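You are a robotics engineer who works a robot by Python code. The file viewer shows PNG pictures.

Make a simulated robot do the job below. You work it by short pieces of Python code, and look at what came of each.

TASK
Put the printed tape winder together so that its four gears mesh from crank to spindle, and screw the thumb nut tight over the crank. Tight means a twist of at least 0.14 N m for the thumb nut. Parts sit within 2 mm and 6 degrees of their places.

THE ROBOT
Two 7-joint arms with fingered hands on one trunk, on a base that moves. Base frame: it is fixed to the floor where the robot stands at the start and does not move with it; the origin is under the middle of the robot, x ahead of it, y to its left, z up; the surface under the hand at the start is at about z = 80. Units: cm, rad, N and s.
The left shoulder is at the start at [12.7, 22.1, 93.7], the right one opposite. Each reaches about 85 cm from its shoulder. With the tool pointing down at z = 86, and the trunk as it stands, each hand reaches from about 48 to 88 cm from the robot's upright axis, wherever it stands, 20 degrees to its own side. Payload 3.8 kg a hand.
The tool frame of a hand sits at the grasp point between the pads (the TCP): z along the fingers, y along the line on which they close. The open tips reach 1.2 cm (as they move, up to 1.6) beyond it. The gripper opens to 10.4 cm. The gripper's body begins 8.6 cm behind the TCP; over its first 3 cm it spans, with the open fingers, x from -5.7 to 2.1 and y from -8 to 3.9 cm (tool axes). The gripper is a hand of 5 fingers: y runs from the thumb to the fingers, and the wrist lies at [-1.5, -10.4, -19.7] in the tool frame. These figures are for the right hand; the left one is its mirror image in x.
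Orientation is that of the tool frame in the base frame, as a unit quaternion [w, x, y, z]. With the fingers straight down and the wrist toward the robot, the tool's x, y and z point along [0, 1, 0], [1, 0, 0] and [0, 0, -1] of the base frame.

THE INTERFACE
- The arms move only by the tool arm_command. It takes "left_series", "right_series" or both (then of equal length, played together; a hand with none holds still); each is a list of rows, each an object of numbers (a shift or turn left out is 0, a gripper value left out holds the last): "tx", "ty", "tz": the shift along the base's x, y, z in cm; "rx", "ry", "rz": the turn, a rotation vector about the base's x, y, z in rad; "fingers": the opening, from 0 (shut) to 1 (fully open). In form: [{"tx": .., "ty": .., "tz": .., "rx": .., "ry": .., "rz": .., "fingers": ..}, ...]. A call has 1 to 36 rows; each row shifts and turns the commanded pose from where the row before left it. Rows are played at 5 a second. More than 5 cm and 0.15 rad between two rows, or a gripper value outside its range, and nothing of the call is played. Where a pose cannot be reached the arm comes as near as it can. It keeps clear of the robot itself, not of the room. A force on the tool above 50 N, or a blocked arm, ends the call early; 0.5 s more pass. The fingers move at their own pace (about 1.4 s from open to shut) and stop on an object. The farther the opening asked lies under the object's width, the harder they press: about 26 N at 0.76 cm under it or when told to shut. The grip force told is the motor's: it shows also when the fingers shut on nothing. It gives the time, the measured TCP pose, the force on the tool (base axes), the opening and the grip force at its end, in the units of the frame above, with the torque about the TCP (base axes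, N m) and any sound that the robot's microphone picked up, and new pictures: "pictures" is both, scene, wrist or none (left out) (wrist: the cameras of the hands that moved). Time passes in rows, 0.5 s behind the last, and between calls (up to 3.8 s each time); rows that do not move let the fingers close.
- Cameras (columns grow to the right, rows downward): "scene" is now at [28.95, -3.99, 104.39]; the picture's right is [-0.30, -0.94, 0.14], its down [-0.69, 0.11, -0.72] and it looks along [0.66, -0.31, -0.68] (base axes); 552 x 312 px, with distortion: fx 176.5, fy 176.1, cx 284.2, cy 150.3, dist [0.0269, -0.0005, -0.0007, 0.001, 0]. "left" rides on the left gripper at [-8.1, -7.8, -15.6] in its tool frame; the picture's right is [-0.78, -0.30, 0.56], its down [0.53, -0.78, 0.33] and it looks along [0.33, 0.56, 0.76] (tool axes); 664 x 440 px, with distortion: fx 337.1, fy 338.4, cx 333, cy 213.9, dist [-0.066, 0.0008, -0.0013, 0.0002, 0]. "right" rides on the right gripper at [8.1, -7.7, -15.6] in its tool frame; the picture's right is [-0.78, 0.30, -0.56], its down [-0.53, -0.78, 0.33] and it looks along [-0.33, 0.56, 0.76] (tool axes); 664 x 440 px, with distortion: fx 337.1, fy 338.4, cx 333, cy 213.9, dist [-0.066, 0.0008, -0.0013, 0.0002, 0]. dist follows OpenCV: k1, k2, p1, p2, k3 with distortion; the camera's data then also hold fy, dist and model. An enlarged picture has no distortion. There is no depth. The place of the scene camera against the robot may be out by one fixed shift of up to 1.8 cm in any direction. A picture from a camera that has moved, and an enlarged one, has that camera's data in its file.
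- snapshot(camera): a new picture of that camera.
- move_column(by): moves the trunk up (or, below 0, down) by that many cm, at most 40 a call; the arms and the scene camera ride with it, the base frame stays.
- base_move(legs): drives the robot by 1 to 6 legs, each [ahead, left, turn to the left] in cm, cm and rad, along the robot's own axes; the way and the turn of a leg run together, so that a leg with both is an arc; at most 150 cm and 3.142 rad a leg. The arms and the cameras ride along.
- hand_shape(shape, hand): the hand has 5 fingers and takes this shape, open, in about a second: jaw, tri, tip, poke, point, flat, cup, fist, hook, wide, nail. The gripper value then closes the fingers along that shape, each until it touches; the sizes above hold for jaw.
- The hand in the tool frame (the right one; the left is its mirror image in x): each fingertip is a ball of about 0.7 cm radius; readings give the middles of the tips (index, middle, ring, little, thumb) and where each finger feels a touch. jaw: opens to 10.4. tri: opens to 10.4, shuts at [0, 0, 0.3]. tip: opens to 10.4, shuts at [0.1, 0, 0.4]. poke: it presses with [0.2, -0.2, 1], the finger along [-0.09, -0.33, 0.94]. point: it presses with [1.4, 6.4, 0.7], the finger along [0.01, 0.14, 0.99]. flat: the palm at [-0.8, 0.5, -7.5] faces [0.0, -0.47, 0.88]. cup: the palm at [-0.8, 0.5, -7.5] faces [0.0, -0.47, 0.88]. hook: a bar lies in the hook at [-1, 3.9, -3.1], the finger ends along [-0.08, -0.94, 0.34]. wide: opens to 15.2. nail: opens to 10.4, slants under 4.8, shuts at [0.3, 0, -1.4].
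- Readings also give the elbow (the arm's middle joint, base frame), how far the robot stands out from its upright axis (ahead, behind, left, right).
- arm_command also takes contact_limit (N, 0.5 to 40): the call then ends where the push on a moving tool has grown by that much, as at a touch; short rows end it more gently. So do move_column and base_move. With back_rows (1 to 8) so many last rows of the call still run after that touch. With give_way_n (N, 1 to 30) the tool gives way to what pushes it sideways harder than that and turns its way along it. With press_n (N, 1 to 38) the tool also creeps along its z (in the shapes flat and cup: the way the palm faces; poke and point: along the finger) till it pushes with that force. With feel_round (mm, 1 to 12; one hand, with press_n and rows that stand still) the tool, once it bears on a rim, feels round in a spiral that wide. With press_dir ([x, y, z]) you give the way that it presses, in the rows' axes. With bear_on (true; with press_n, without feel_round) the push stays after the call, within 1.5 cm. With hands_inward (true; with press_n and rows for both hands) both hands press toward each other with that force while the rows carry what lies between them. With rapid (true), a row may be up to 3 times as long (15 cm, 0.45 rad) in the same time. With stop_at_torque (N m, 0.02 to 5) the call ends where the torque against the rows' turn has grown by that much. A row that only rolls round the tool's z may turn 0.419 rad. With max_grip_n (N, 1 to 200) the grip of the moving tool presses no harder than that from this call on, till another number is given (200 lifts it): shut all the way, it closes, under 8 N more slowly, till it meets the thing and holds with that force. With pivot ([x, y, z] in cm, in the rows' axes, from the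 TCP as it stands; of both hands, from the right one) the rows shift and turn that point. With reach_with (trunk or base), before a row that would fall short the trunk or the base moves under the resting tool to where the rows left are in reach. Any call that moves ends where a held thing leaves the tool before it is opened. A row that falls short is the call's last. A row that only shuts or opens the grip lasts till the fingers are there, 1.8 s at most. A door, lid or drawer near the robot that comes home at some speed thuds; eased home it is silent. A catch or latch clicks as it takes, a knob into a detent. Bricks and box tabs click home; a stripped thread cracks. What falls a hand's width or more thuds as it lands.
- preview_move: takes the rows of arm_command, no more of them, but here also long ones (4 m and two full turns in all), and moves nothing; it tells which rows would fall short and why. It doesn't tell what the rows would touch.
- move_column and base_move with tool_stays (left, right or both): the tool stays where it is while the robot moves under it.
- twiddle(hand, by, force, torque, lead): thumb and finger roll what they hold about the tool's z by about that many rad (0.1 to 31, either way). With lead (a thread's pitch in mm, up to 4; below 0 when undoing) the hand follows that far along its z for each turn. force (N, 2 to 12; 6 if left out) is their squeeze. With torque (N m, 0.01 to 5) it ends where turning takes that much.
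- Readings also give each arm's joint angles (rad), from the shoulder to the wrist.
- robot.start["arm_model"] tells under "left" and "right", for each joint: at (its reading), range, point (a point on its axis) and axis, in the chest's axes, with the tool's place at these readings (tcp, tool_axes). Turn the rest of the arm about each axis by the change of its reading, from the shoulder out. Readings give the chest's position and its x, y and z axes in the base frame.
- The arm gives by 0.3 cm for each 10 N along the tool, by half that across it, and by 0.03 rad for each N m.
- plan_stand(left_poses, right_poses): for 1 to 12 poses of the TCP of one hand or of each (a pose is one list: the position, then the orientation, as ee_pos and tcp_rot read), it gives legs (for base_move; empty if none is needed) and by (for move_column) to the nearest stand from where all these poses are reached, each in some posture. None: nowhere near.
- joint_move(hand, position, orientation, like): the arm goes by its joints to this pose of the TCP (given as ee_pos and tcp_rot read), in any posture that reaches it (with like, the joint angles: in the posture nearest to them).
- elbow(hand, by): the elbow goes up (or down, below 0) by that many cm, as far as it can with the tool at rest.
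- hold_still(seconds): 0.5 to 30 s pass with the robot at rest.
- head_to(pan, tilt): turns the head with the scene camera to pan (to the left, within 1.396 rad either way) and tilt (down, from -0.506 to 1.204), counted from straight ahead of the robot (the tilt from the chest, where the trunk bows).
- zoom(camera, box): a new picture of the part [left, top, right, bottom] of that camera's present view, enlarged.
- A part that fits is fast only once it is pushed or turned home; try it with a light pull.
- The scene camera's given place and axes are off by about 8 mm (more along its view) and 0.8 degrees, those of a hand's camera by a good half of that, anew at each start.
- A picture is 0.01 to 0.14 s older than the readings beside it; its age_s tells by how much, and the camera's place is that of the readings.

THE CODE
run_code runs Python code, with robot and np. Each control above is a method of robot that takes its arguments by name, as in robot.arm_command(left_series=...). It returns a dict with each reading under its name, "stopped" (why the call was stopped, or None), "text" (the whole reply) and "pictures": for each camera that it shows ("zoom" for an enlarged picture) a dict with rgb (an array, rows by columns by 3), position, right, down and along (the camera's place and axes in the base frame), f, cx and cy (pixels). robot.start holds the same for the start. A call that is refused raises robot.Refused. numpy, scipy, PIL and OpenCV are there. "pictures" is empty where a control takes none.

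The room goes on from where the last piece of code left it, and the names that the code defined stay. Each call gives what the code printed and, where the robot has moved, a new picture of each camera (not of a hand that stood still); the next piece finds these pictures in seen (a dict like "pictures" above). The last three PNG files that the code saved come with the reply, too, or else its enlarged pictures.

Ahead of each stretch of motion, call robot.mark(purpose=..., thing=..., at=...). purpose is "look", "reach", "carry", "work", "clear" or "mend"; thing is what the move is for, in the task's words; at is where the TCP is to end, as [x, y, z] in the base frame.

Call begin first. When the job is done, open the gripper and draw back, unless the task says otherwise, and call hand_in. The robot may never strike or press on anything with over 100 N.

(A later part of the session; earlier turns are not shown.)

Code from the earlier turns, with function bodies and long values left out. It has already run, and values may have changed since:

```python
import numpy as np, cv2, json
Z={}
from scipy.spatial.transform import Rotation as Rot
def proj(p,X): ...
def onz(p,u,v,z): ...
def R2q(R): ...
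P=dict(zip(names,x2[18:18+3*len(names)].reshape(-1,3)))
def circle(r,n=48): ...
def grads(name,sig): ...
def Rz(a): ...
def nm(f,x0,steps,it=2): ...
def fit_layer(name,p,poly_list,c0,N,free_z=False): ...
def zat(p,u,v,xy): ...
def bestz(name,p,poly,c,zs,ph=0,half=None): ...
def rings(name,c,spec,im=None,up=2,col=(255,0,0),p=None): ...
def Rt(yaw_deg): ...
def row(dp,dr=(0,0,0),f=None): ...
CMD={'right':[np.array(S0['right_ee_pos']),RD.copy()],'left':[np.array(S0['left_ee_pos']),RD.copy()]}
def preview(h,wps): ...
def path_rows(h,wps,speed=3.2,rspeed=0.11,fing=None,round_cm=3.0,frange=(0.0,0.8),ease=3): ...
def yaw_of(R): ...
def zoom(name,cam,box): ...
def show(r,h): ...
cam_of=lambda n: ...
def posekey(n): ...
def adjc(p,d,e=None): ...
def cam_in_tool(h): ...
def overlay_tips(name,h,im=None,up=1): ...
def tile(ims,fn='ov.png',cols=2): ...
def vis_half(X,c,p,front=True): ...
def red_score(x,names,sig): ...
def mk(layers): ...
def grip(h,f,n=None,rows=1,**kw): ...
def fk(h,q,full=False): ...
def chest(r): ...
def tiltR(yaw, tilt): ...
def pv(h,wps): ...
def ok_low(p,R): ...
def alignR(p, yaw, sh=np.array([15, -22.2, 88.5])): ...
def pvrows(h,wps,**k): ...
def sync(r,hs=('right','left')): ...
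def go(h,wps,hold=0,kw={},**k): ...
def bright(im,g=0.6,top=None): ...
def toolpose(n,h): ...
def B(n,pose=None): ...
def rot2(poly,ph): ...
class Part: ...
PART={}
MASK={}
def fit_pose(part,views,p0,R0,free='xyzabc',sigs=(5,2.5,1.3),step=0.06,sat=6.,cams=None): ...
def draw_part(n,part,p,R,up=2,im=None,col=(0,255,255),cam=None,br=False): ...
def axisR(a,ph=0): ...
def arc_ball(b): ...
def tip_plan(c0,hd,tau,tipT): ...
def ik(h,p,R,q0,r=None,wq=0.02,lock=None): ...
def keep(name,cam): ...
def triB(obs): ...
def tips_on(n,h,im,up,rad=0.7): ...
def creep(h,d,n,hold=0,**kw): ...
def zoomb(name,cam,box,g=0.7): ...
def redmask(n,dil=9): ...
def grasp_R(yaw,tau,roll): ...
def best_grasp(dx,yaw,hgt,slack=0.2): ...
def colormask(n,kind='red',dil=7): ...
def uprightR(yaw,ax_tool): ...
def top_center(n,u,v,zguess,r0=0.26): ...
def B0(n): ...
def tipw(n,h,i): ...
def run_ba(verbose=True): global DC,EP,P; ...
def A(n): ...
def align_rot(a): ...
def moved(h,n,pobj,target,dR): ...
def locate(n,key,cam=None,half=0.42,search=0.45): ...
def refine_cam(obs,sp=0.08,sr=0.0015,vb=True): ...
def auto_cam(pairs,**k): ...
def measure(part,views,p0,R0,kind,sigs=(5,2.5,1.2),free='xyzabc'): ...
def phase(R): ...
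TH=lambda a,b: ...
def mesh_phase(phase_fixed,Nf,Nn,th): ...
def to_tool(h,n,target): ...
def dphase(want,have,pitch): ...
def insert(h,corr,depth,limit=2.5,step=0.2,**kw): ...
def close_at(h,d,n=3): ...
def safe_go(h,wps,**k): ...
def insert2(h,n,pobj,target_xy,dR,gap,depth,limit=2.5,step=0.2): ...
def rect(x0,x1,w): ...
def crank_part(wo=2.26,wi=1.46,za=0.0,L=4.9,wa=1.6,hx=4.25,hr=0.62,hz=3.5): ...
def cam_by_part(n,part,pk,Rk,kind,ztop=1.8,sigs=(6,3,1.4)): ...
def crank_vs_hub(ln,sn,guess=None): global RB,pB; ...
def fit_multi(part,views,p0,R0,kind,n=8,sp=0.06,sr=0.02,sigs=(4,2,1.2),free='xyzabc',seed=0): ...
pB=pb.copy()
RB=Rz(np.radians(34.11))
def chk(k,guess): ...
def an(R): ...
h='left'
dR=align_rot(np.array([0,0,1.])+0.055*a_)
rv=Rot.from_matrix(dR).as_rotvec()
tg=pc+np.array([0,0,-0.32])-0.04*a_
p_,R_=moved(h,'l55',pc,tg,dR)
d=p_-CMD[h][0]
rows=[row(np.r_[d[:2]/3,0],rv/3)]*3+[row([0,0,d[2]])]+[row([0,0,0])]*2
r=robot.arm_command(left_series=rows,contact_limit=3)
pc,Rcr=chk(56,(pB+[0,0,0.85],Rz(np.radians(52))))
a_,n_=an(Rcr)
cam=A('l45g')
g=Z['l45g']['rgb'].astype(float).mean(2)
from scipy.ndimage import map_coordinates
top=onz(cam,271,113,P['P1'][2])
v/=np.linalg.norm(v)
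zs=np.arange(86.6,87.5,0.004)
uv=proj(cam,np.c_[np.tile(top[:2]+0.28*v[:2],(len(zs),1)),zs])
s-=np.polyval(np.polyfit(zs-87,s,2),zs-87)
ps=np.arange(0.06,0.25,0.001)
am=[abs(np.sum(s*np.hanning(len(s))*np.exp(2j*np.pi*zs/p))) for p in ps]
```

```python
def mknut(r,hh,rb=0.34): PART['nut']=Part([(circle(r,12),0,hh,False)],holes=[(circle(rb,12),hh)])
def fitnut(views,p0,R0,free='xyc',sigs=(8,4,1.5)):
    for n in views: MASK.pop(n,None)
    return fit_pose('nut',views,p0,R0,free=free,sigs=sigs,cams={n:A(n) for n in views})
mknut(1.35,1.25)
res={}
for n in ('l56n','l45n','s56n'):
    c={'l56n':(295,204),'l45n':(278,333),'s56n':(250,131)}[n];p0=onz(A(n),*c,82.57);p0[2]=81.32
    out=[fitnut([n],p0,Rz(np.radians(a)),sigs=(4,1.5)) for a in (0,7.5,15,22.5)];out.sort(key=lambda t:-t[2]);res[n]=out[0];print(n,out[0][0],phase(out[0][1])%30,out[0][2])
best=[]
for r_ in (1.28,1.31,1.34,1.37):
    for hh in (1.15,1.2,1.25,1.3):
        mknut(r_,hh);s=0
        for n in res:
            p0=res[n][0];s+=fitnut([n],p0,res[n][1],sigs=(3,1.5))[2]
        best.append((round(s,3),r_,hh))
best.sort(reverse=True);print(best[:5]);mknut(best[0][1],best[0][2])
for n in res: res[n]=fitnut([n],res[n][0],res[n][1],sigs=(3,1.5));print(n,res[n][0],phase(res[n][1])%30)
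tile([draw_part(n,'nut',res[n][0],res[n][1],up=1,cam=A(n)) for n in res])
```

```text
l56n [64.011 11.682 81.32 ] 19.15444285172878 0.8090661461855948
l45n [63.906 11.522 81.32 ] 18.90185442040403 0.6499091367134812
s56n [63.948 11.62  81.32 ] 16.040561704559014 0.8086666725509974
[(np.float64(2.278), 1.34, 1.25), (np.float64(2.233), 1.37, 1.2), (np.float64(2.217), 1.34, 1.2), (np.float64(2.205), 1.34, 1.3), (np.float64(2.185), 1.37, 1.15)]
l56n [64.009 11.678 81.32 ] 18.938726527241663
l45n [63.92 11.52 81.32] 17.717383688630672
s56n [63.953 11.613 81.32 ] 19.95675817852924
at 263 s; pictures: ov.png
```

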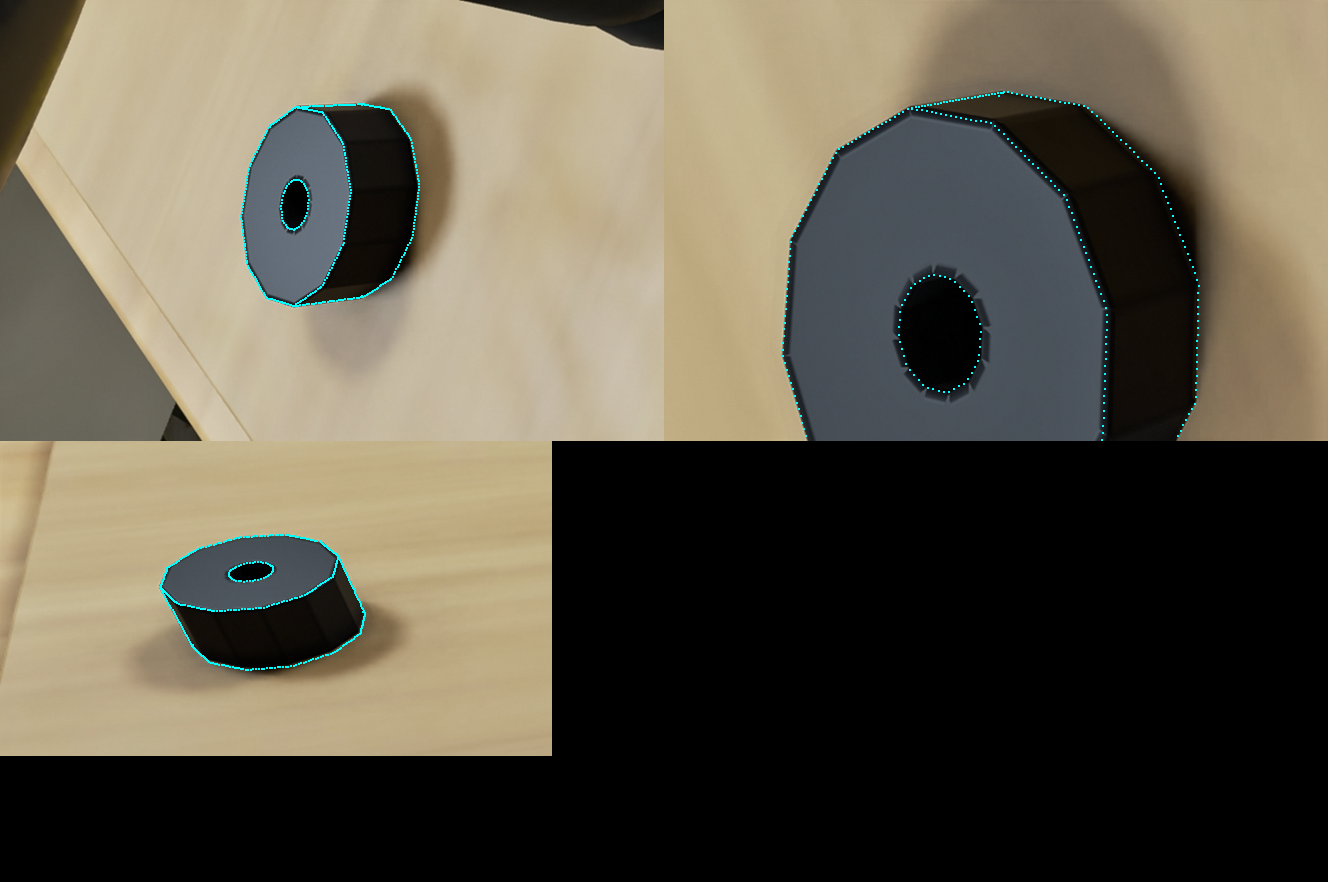

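```python
h='left'
pN=np.array([63.95,11.6,81.32]);RN=Rz(np.radians(19))
Rg=Rt(-26);hov=pN+[0,0,4.6]-Rg@np.array([-0.05,0.02,0])
p0=CMD[h][0].copy();xdir=Rt(-29.9)[:,0]
wps=[(p0+3.0*xdir+[0,0,0.9],Rt(-29.5)),(hov+[-1.0,-1.8,1.6],Rg),(hov,Rg)]
rows,pe,Re=path_rows(h,wps,speed=2.6)
rows=[row([0,0,0],f=0.34),row([0,0,0])]+rows
print(robot.preview_move(left_series=rows)['text'].split('\n')[0],len(rows))
robot.mark(purpose='clear',thing='crank',at=[float(x) for x in hov])
r=robot.arm_command(left_series=rows)
if r['stopped']: sync(r,(h,))
else: CMD[h]=[pe,Re]
show(r,h)
if not r['stopped']:
    robot.mark(purpose='reach',thing='thumb nut',at=[float(x) for x in pN+[0,0,1.15]])
    r=robot.hand_shape(shape='tip',hand='left');show(r,h)
    zoom('l57','left',[290,225,450,335]);zoom('s57','scene',[200,88,268,143]);zoom('s57n','scene',[100,75,170,125])
```

```text
every row is in reach 12
t 266.6 stopped None | pos [63.74, 11.61, 85.71] cmd [63.954 11.654 85.92 ] yaw -26.0/-26.0 z [-0.002 -0.001 -1.   ] F [-0.1, 0.0, -0.5] T [-0.01, 0.02, 0.02] w 3.4 grip 0.0
   tips [[-0.8, 2.53, 0.4], [0.9, 2.45, 0.38], [2.53, -0.72, -5.65], [3.61, -0.85, -6.2], [0.13, -2.58, 0.28]] q [1.957, 0.742, -1.169, 1.655, 1.297, -1.353, 0.428] {}
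t 267.5 stopped None | pos [63.73, 11.57, 85.73] cmd [63.954 11.654 85.92 ] yaw -26.0/-26.0 z [ 0.  0. -1.] F [-0.8, 1.0, 0.3] T [-0.01, 0.0, 0.0] w 9.87 grip 0.1
   tips [[0.04, 5.78, 0.2], [0.79, -0.49, -4.33], [2.53, -0.72, -5.65], [3.61, -0.85, -6.2], [0.01, -5.74, 0.18]] q [1.958, 0.742, -1.169, 1.656, 1.297, -1.354, 0.429] {}
at 268 s; pictures: scene, left, l57.png, s57.png, s57n.png
```

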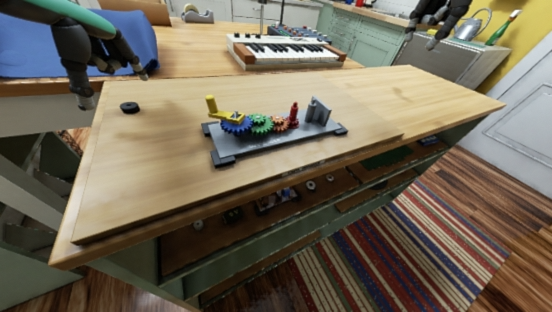

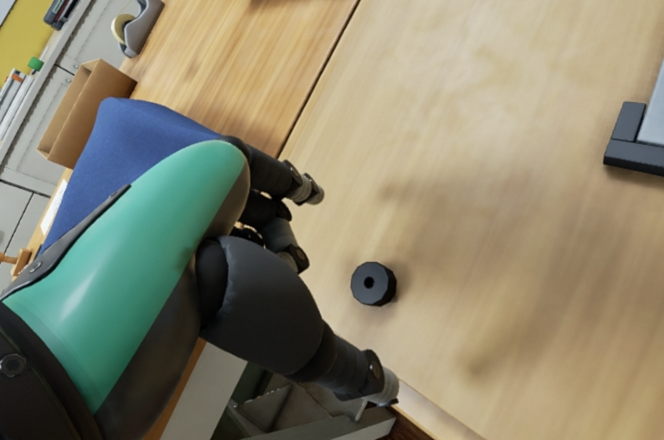

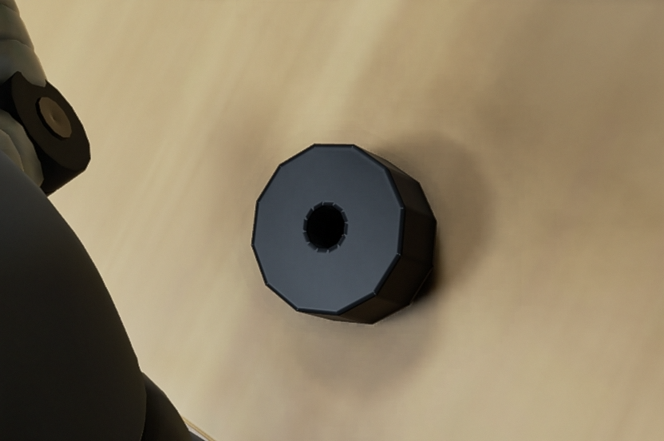

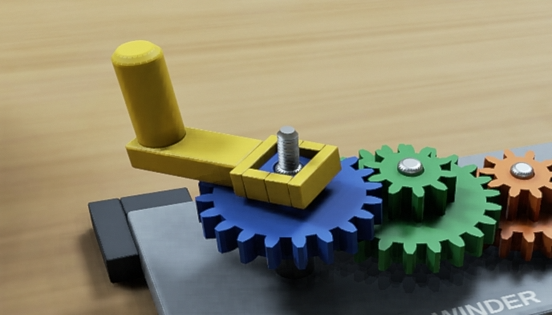

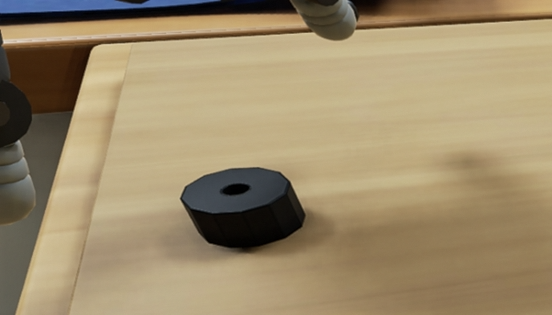

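```python
zoom('s57b','scene',[200,92,258,142])
Rb=cam_by_part('s57b','blue',pB,RB,'blue',ztop=1.2)
pb2,Rb2,_=fit_multi('blue',['s57b'],pB,Rb,'blue',n=3,sp=0.02,sr=0.01,free='xyabc')
a_,n_=an(Rz(np.radians(52.5)))
p,R,_=fit_multi('crank',['s57b'],pB+[0,0,1.1],align_rot(np.array([0,0,1.])-0.09*a_)@Rz(np.radians(52.5)),'yellow',n=8,free='zabc',sigs=(6,3,1.3))
print('offset',p-pB,'tilt deg',np.degrees(R[:,2]@a_),np.degrees(R[:,2]@n_))
p0=onz(A('l57'),325,227,82.57);p0[2]=81.32
pN,RN,sc=fitnut(['l57'],p0,Rz(np.radians(19)),sigs=(4,1.5));print(pN,phase(RN),sc,toolpose('l57','left')[0])
im=draw_part('s57b','crank',p,R,up=2,cam=A('s57b'));tile([draw_part('s57b','blue',pb2,Rb2,up=2,im=im,col=(255,0,255),cam=A('s57b')),draw_part('l57','nut',pN,RN,up=1,cam=A('l57'))],cols=1)
```

```text
ref s57b [-0.026  0.05   0.   ] 36.28 0.69
  cam s57b [ 0.005 -0.043  0.012] [-0.004 -0.002 -0.006] res [ 0. -0.]
    [52.764 -6.885 84.715] 34.91 [0.011 0.036 0.999] 0.7149
    [52.764 -6.885 84.715] 34.91 [0.011 0.036 0.999] 0.7149
    [52.764 -6.885 84.715] 34.91 [0.011 0.036 0.999] 0.7149
    [52.788 -6.875 85.804] 53.31 [0.084 0.136 0.987] 0.7161
    [52.773 -6.881 85.817] 53.39 [0.083 0.136 0.987] 0.7152
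    [52.766 -6.872 85.818] 53.24 [0.084 0.137 0.987] 0.7148
    [52.766 -6.869 85.817] 53.24 [0.084 0.136 0.987] 0.7143
offset [-0.002 -0.034  1.089] tilt deg 9.115690626847668 0.9410198717518506
[63.838 11.553 81.32 ] 18.454216190242814 0.7572031744140334 [63.812 11.637 85.723]
at 268 s; pictures: s57b.png, ov.png
```

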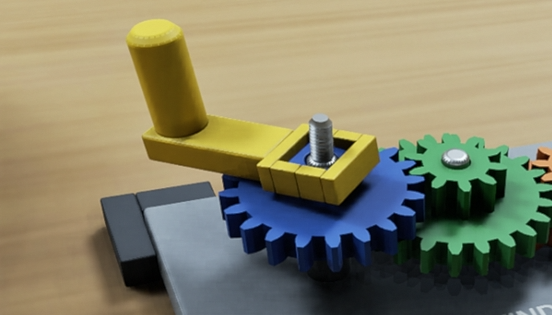

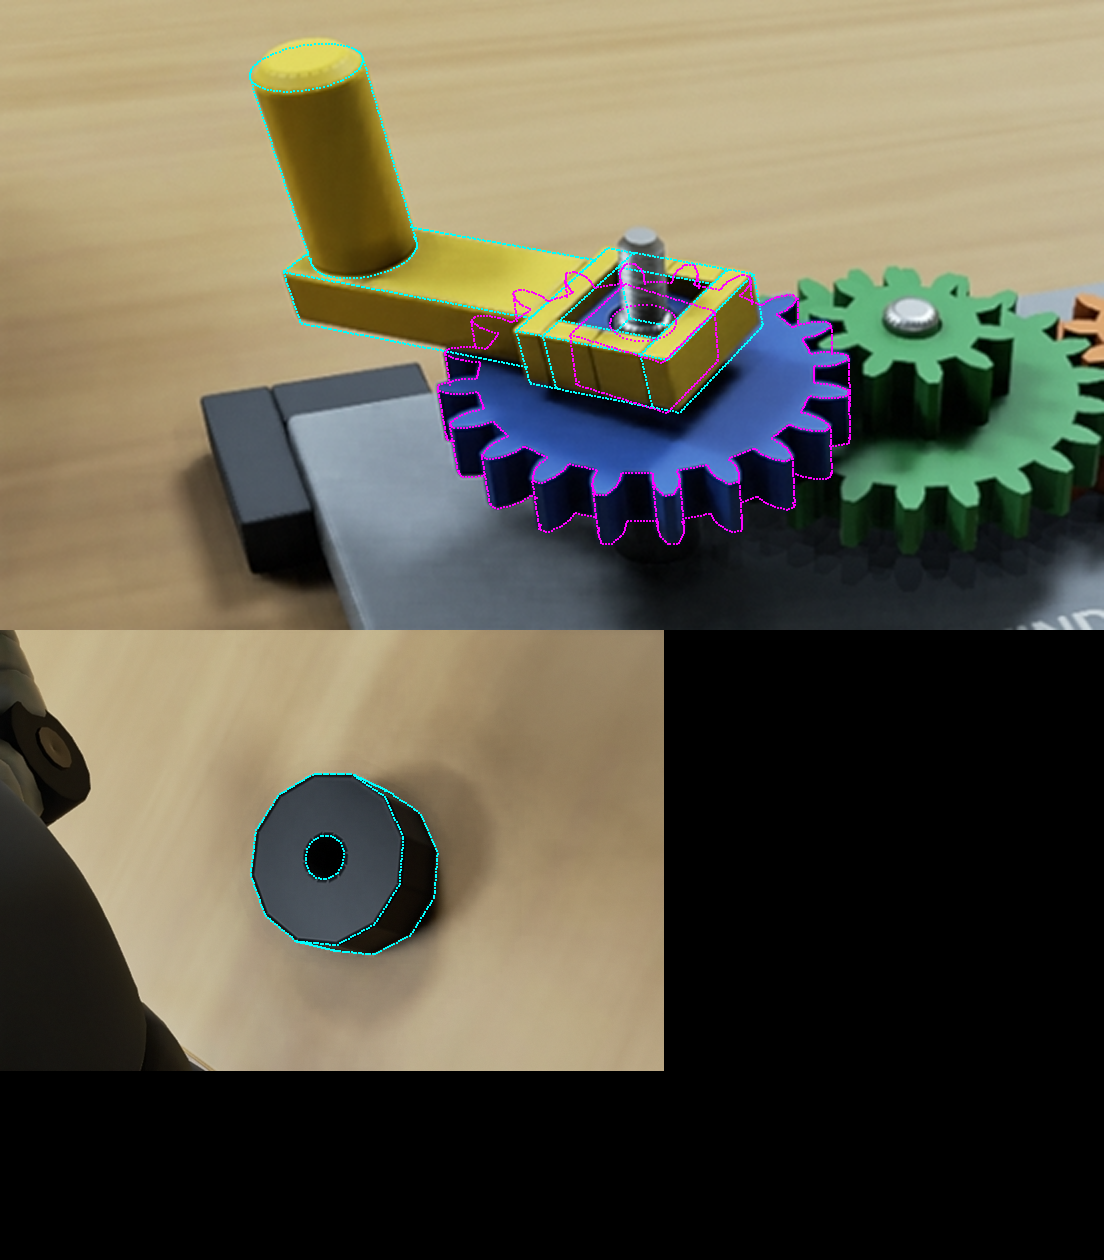

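```python
h='left'
Rg=Rt(-26.3);tgt=np.r_[pN[:2],82.48]-Rg@np.array([-0.02,0.02,0])
tc=to_tool(h,'l57',tgt);print(tc)
robot.mark(purpose='reach',thing='thumb nut',at=[float(x) for x in tgt])
r=safe_go(h,[(tc,Rg)],speed=0.9,fing=0.39,hold=1,kw=dict(contact_limit=3))
zoom('l58','left',[270,215,430,325]);zoom('s58n','scene',[100,82,170,127])
pt,Rt_=toolpose('l58',h)
p,R,sc=fitnut(['l58'],pN,RN,sigs=(6,3,1.5));print(p,phase(R),sc,'in tool',Rt_.T@(p+[0,0,0.8]-pt),pt)
tile([tips_on('l58',h,draw_part('l58','nut',p,R,up=1,cam=A('l58')),1),tips_on('s58n',h,draw_part('s58n','nut',p,R,up=1,cam=A('s58n')),1)])
```

```text
[63.971 11.596 82.677]
t 269.4 stopped None | pos [63.91, 11.66, 82.58] cmd [63.971 11.596 82.677] yaw -26.0/-26.3 z [ 0.  0. -1.] F [0.0, 0.2, -0.2] T [0.02, 0.01, -0.01] w 4.02 grip 0.1
   tips [[-0.01, 2.71, 0.4], [0.88, -0.39, -4.75], [2.47, -0.66, -5.47], [3.63, -0.78, -6.23], [-0.01, -2.82, 0.27]] q [1.897, 0.761, -1.185, 1.684, 1.255, -1.302, 0.44] {}
[63.853 11.553 81.32 ] 18.634946612287393 0.6718382562080031 in tool [-0.142 -0.021  0.452] [63.934 11.671 82.572]
at 269 s; pictures: scene, left, l58.png, s58n.png, ov.png
```

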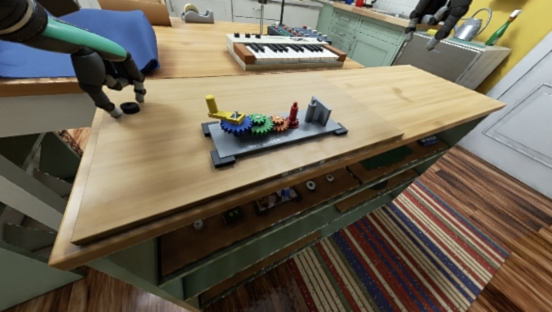

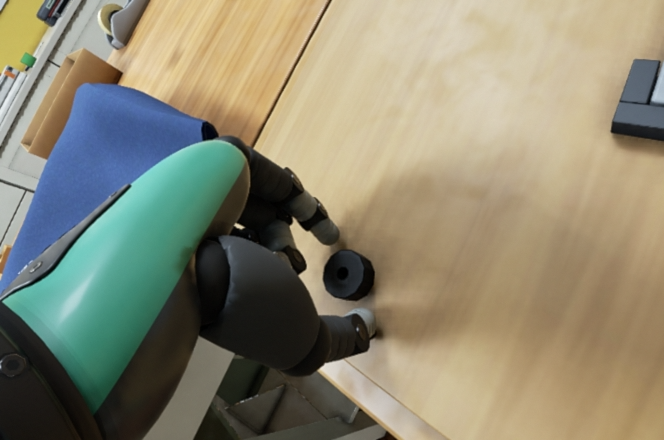

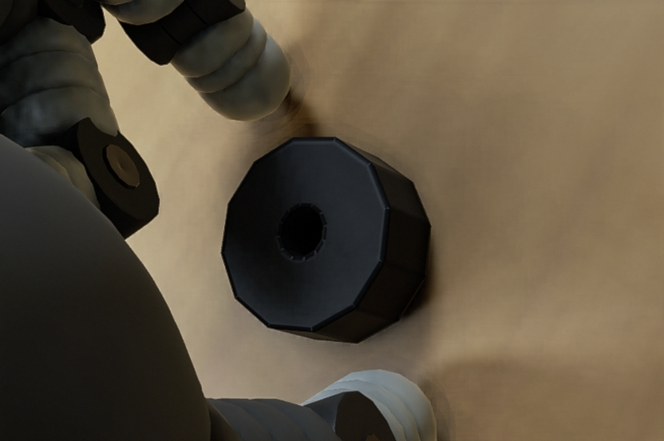

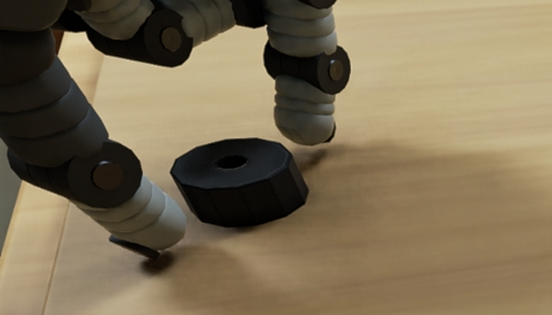

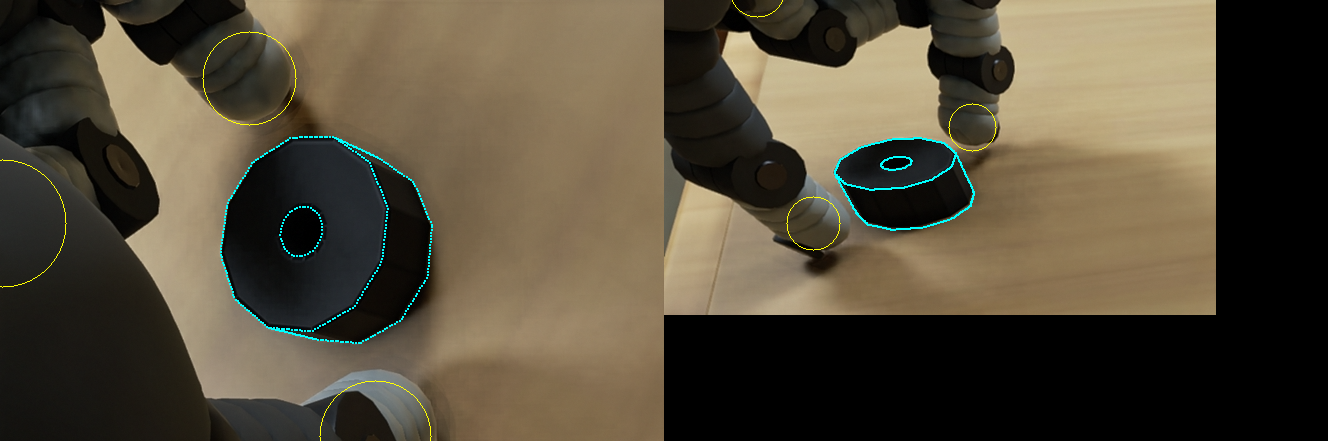

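```python
h='left';pN,RN=p,R
d=Rt_@np.array([-0.13,0.0,0.0])+[0,0,-0.17]
r=close_at(h,d,n=3)
print(r.get('left_touch'))
zoom('l59','left',[270,215,430,325]);zoom('s59n','scene',[100,82,170,127])
pt,Rt_=toolpose('l59',h)
p,R,sc=fitnut(['l59'],pN,RN,sigs=(6,3,1.5));print(p,phase(R),sc,'in tool',Rt_.T@(p+[0,0,0.8]-pt),pt)
p2,R2,sc=fitnut(['l59'],p,R,free='xyabc',sigs=(3,1.5));print(p2,phase(R2),R2[:,2],sc)
tile([tips_on('l59',h,draw_part('l59','nut',p2,R2,up=1,cam=A('l59')),1),tips_on('s59n',h,draw_part('s59n','nut',p2,R2,up=1,cam=A('s59n')),1)])
```

```text
t 271.1 stopped None | pos [63.99, 11.56, 82.5] cmd [63.914 11.479 82.507] yaw -26.0/-26.3 z [ 0.  0. -1.] F [-0.5, -0.1, -0.4] T [-0.03, 0.01, 0.02] w 2.38 grip 3.5
   tips [[0.01, 1.86, 0.38], [0.92, -0.34, -5.13], [2.5, -0.69, -5.87], [3.61, -0.8, -6.52], [-0.02, -1.75, 0.3]] q [1.894, 0.763, -1.185, 1.689, 1.253, -1.3, 0.443] {'left_mean force': [-0.17, -0.06, 0.21], 'left_touch': [[0.02, 1.43, 0.38], None, None, None, [0.05, -1.23, 0.21]], 'right_mean force': [-0.01, 0.03, -0.01]}
[[0.02, 1.43, 0.38], None, None, None, [0.05, -1.23, 0.21]]
[64.052 11.549 81.32 ] 20.082865354425127 0.5668319194234543 in tool [0.008 0.127 0.371] [63.934 11.597 82.491]
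[64.007 11.557 81.32 ] 19.40676183132038 [ 0.034 -0.011  0.999] 0.5850632307791588
at 271 s; pictures: scene, left, l59.png, s59n.png, ov.png
```

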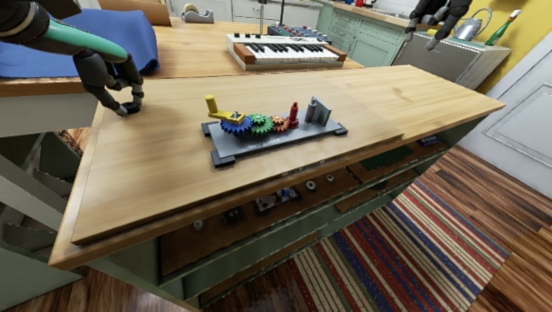

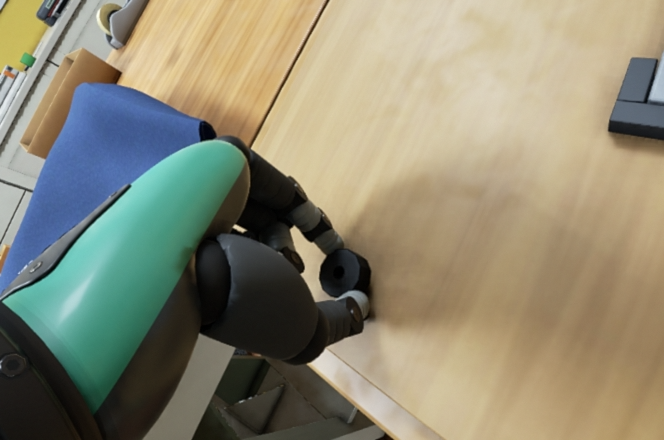

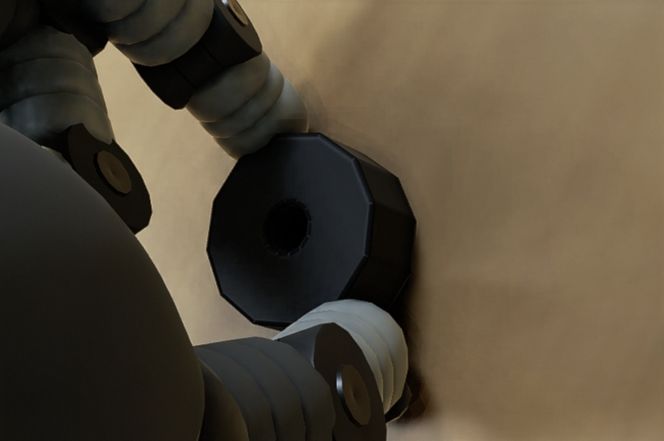

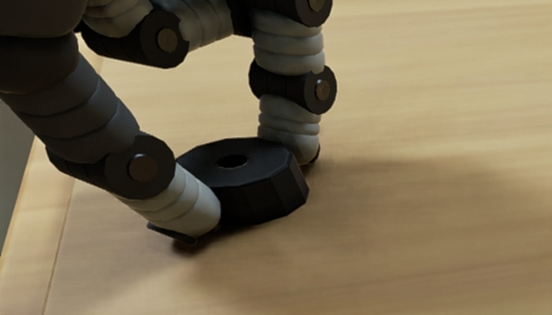

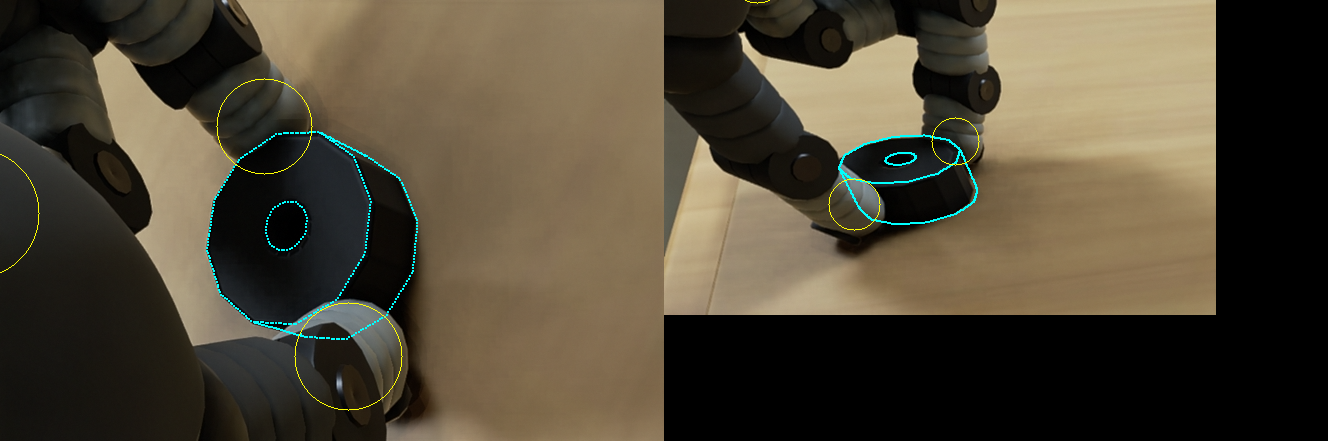

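```python
h='left'
nIn=(Rt_.T@(np.array([64.03,11.553,81.32])-pt),Rt_.T@Rz(np.radians(19.5)));print(nIn[0])
Rg=Rt(-26.3);pw=np.array([52.76,-6.87,88.35])-Rg@nIn[0]+[0,0,0.1]
p0=CMD[h][0].copy()
wps=[(p0+[0,0,3.5],Rg),(np.array([59.0,2.5,91.8]),Rg),(pw+[0.2,0.3,2.2],Rg),(pw,Rg)]
print(pvrows(h,wps,speed=2.4,round_cm=2.0))
robot.mark(purpose='carry',thing='thumb nut',at=[float(x) for x in pw])
r=safe_go(h,wps,speed=2.4,round_cm=2.0,hold=1)
print([l for l in r['text'].split('\n') if 'allow' in l])
zoom('l60','left',[280,215,440,345]);zoom('s60','scene',[208,88,266,142])
```

```text
[0.002 0.104 1.171]
(14, 'every row is in reach')
t 274.5 stopped None | pos [52.47, -6.75, 89.44] cmd [52.666 -6.826 89.621] yaw -26.0/-26.3 z [-0.002 -0.001 -1.   ] F [-0.2, -0.1, 0.0] T [0.01, -0.01, 0.0] w 2.39 grip 2.9
   tips [[-0.03, 2.06, 0.44], [0.73, -0.42, -5.2], [2.52, -0.65, -6.04], [3.55, -0.73, -6.58], [-0.02, -1.75, 0.3]] q [2.11, 0.354, -1.225, 1.799, 1.22, -1.553, 0.949] {'left_touch': [[-0.05, 1.43, 0.4], None, None, None, [-0.06, -1.22, 0.23]]}
["left joints allow a turn about the tool's z of: [2.269, -1.745]"]
at 274 s; pictures: scene, left, l60.png, s60.png
```

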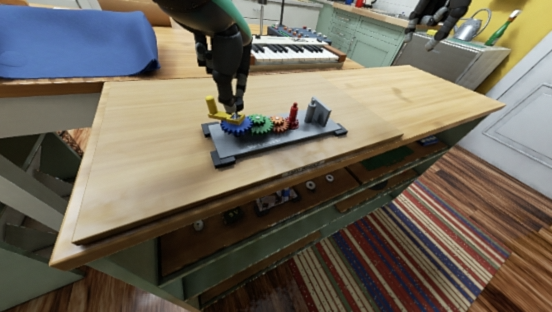

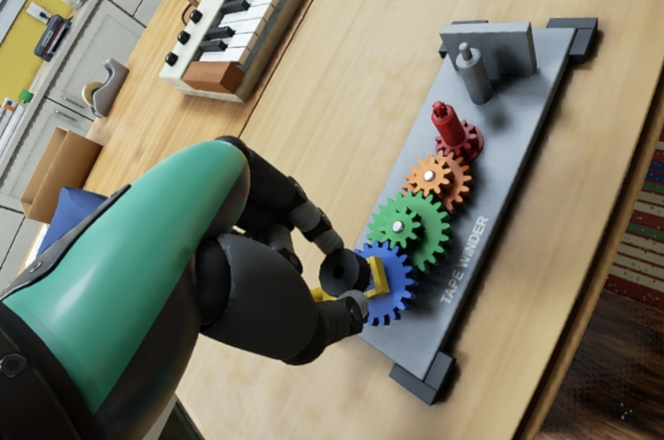

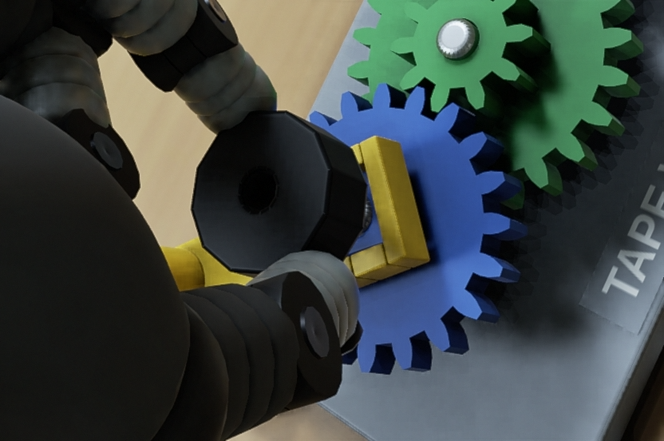

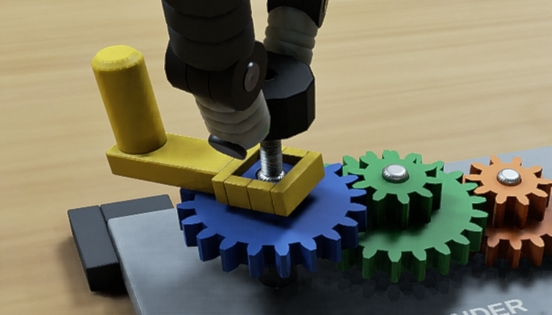

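```python
zoom('l60b','left',[370,155,460,245]);zoom('s60b','scene',[216,96,256,136])
def bright_centre(n,uv,rad):
    im=Z[n]['rgb'].astype(float);g=im.min(2);H,W=g.shape;yy,xx=np.mgrid[:H,:W]
    for it in range(3):
        m=((xx-uv[0])**2+(yy-uv[1])**2<rad**2);thr=np.percentile(g[m],70)*0.92
        mm=cv2.morphologyEx((m&(g>thr)).astype(np.uint8),cv2.MORPH_OPEN,np.ones((5,5),np.uint8)).astype(bool)
        uv=np.array([xx[mm].mean(),yy[mm].mean()])
    return uv
ims=[]
for n in ('l60b','s60'):
    cam=B(n);im=cv2.resize(Z[n]['rgb'],None,fx=2,fy=2,interpolation=cv2.INTER_CUBIC)
    for k in ('P1','P2','P3'):
        uv=proj(cam,P[k])[0];print(n,k,uv);cv2.drawMarker(im,(int(uv[0]*2+1),int(uv[1]*2+1)),(255,0,0),cv2.MARKER_CROSS,10,1)
    ims.append(im)
tile(ims,cols=1)
```

```text
l60b P1 [ 35.233 588.488]
l60b P2 [234.226 350.549]
l60b P3 [390.243 101.864]
s60 P1 [270.932 133.936]
s60 P2 [394.996 168.811]
s60 P3 [508.928 173.326]
at 274 s; pictures: l60b.png, s60b.png, ov.png
```

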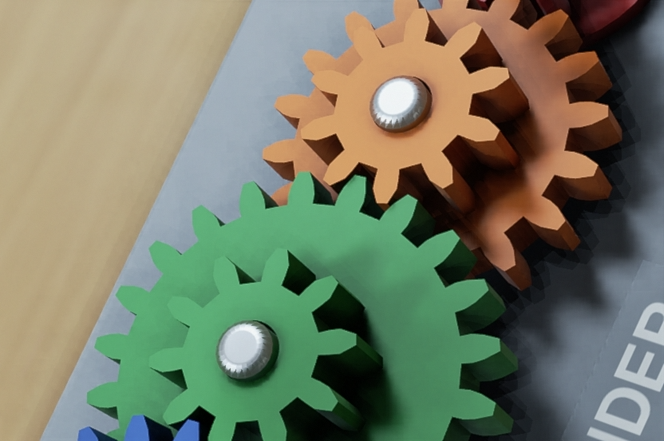

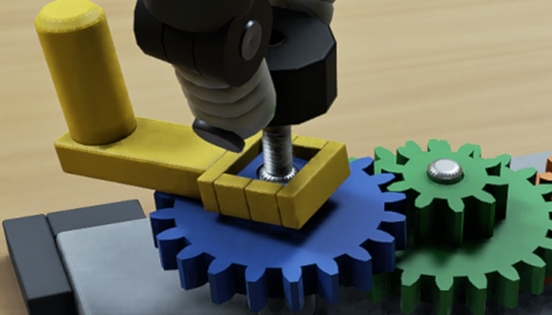

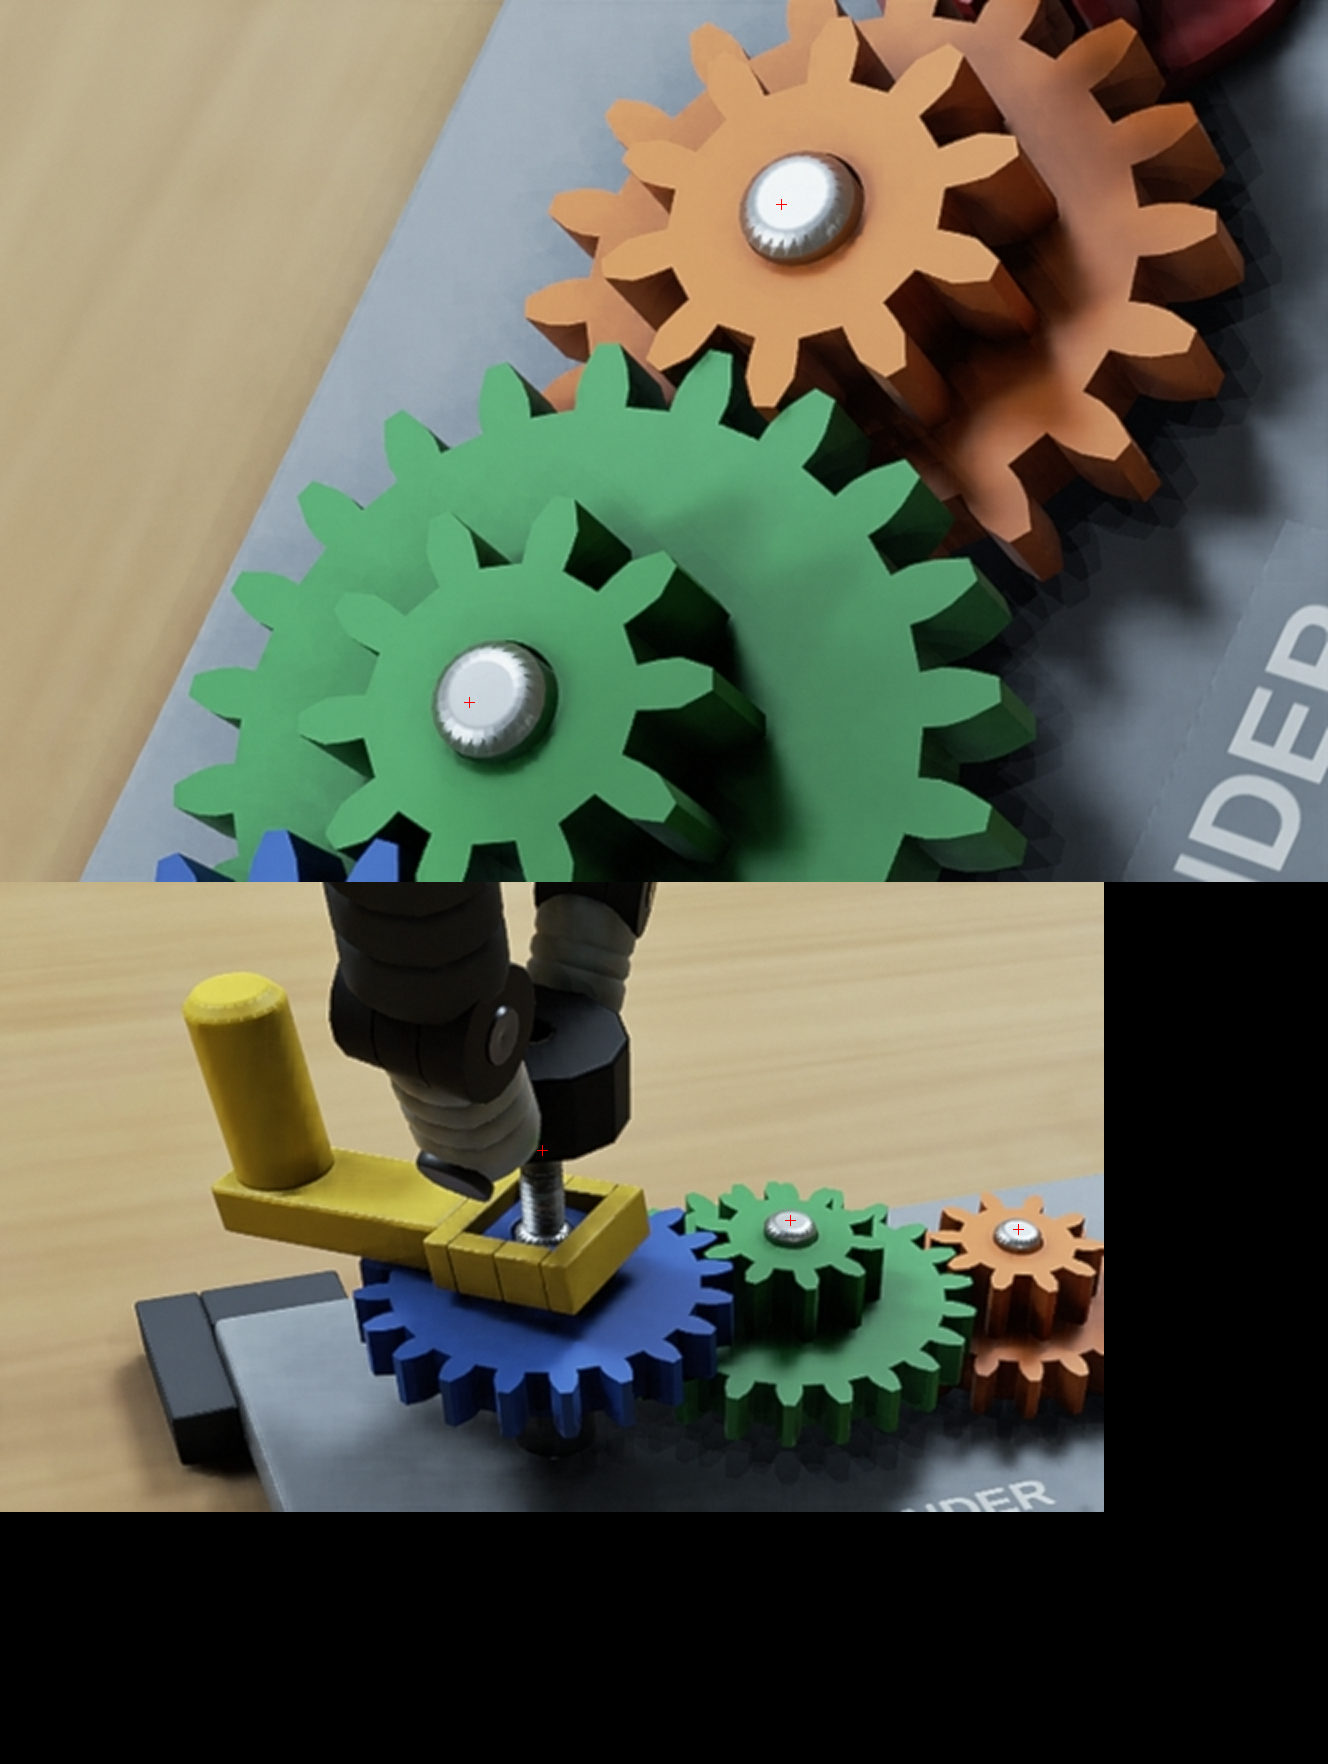

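```python
refine_cam([('l60b','P2',240.6,345.1),('l60b','P3',396.6,97.2)],sp=0.15)
refine_cam([('s60','P2',394.6,169.7),('s60','P3',508.6,173.6)],sp=0.15)
# check P1 against P2 in an earlier picture that shows both
c=A('l48');print('l48 P1',onz(c,375,171.5,P['P1'][2]),'P2',onz(c,483.5,7.5,P['P2'][2]),P['P1'],P['P2'])
pt,Rt_=toolpose('l60','left');p0,R0=pt+Rt_@nIn[0],Rt_@nIn[1];print('expected',p0)
def darkmask(n,thr=70):
    g=cv2.GaussianBlur(Z[n]['rgb'],(0,0),1.5).max(2);return cv2.dilate((g<thr).astype(np.uint8),np.ones((9,9),np.uint8)).astype(bool)
def fitnut2(views,p0,R0,n=6,free='xyzabc',sigs=(5,2.5,1.3),masks={}):
    rng=np.random.default_rng(0);out=[];m=np.array([c in free for c in 'xyzabc'],float)
    for v in views:
        MASK.pop(v,None)
        if v in masks: MASK[v]=masks[v]
    for k in range(n):
        e=rng.normal(size=6)*np.r_[[0.06]*3,[0.02]*3]*m*(k>0)
        out.append(fit_pose('nut',views,p0+e[:3],Rot.from_rotvec(e[3:]).as_matrix()@R0,free=free,sigs=sigs,cams={v:A(v) for v in views}))
    out.sort(key=lambda t:-t[2])
    for p,R,sc in out[:4]: print('   ',p,round(phase(R),2),R[:,2],round(sc,4))
    return out[0]
def polymask(n,polys):
    m=np.ones(Z[n]['rgb'].shape[:2],np.uint8)
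    for q in polys: cv2.fillPoly(m,[np.array(q,np.int32)],0)
    return m.astype(bool)
mk={'l60':polymask('l60',[[(245,285),(280,248),(320,245),(352,262),(370,330),(200,400),(180,290)]]),'s60b':polymask('s60b',[[(130,0),(276,0),(274,60),(280,110),(262,135),(200,150),(130,60)]])}
pn,Rn,_=fitnut2(['l60','s60b'],p0,R0,masks=mk)
print('offset',pn-P['P1'])
ims=[]
for n in ('l60','s60b'):
    im=draw_part(n,'nut',pn,Rn,up=2,cam=A(n),br=True)
    for z in (86.45,87.667):
        for u,v in proj(A(n),np.c_[circle(0.3)+P['P1'][:2],np.full(48,z)]): im[int(v*2+.5):int(v*2+.5)+2,int(u*2+.5):int(u*2+.5)+2]=(255,0,0)
    ims.append(im)
tile(ims,cols=1)
```

```text
cam l60b [0.012 0.1   0.033] [ 0.003 -0.006  0.013] res [ 0.1  0.2 -0.2 -0.2]
  cam s60 [ 0.008 -0.011  0.015] [ 0.002 -0.002 -0.004] res [ 0.  -0.3 -0.   0.3]
l48 P1 [52.789 -6.871 87.667] P2 [ 53.48  -10.551  85.812] [52.793 -6.84  87.667] [ 53.496 -10.545  85.812]
expected [52.602 -6.792 88.304]
    [52.597 -6.684 88.396] 19.54 [ 0.032 -0.018  0.999] 0.6887
    [52.597 -6.685 88.396] 19.53 [ 0.032 -0.018  0.999] 0.6886
    [52.597 -6.685 88.396] 19.53 [ 0.032 -0.018  0.999] 0.6886
    [52.598 -6.685 88.395] 19.52 [ 0.032 -0.018  0.999] 0.6885
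offset [-0.196  0.156  0.728]
at 274 s; pictures: ov.png
```

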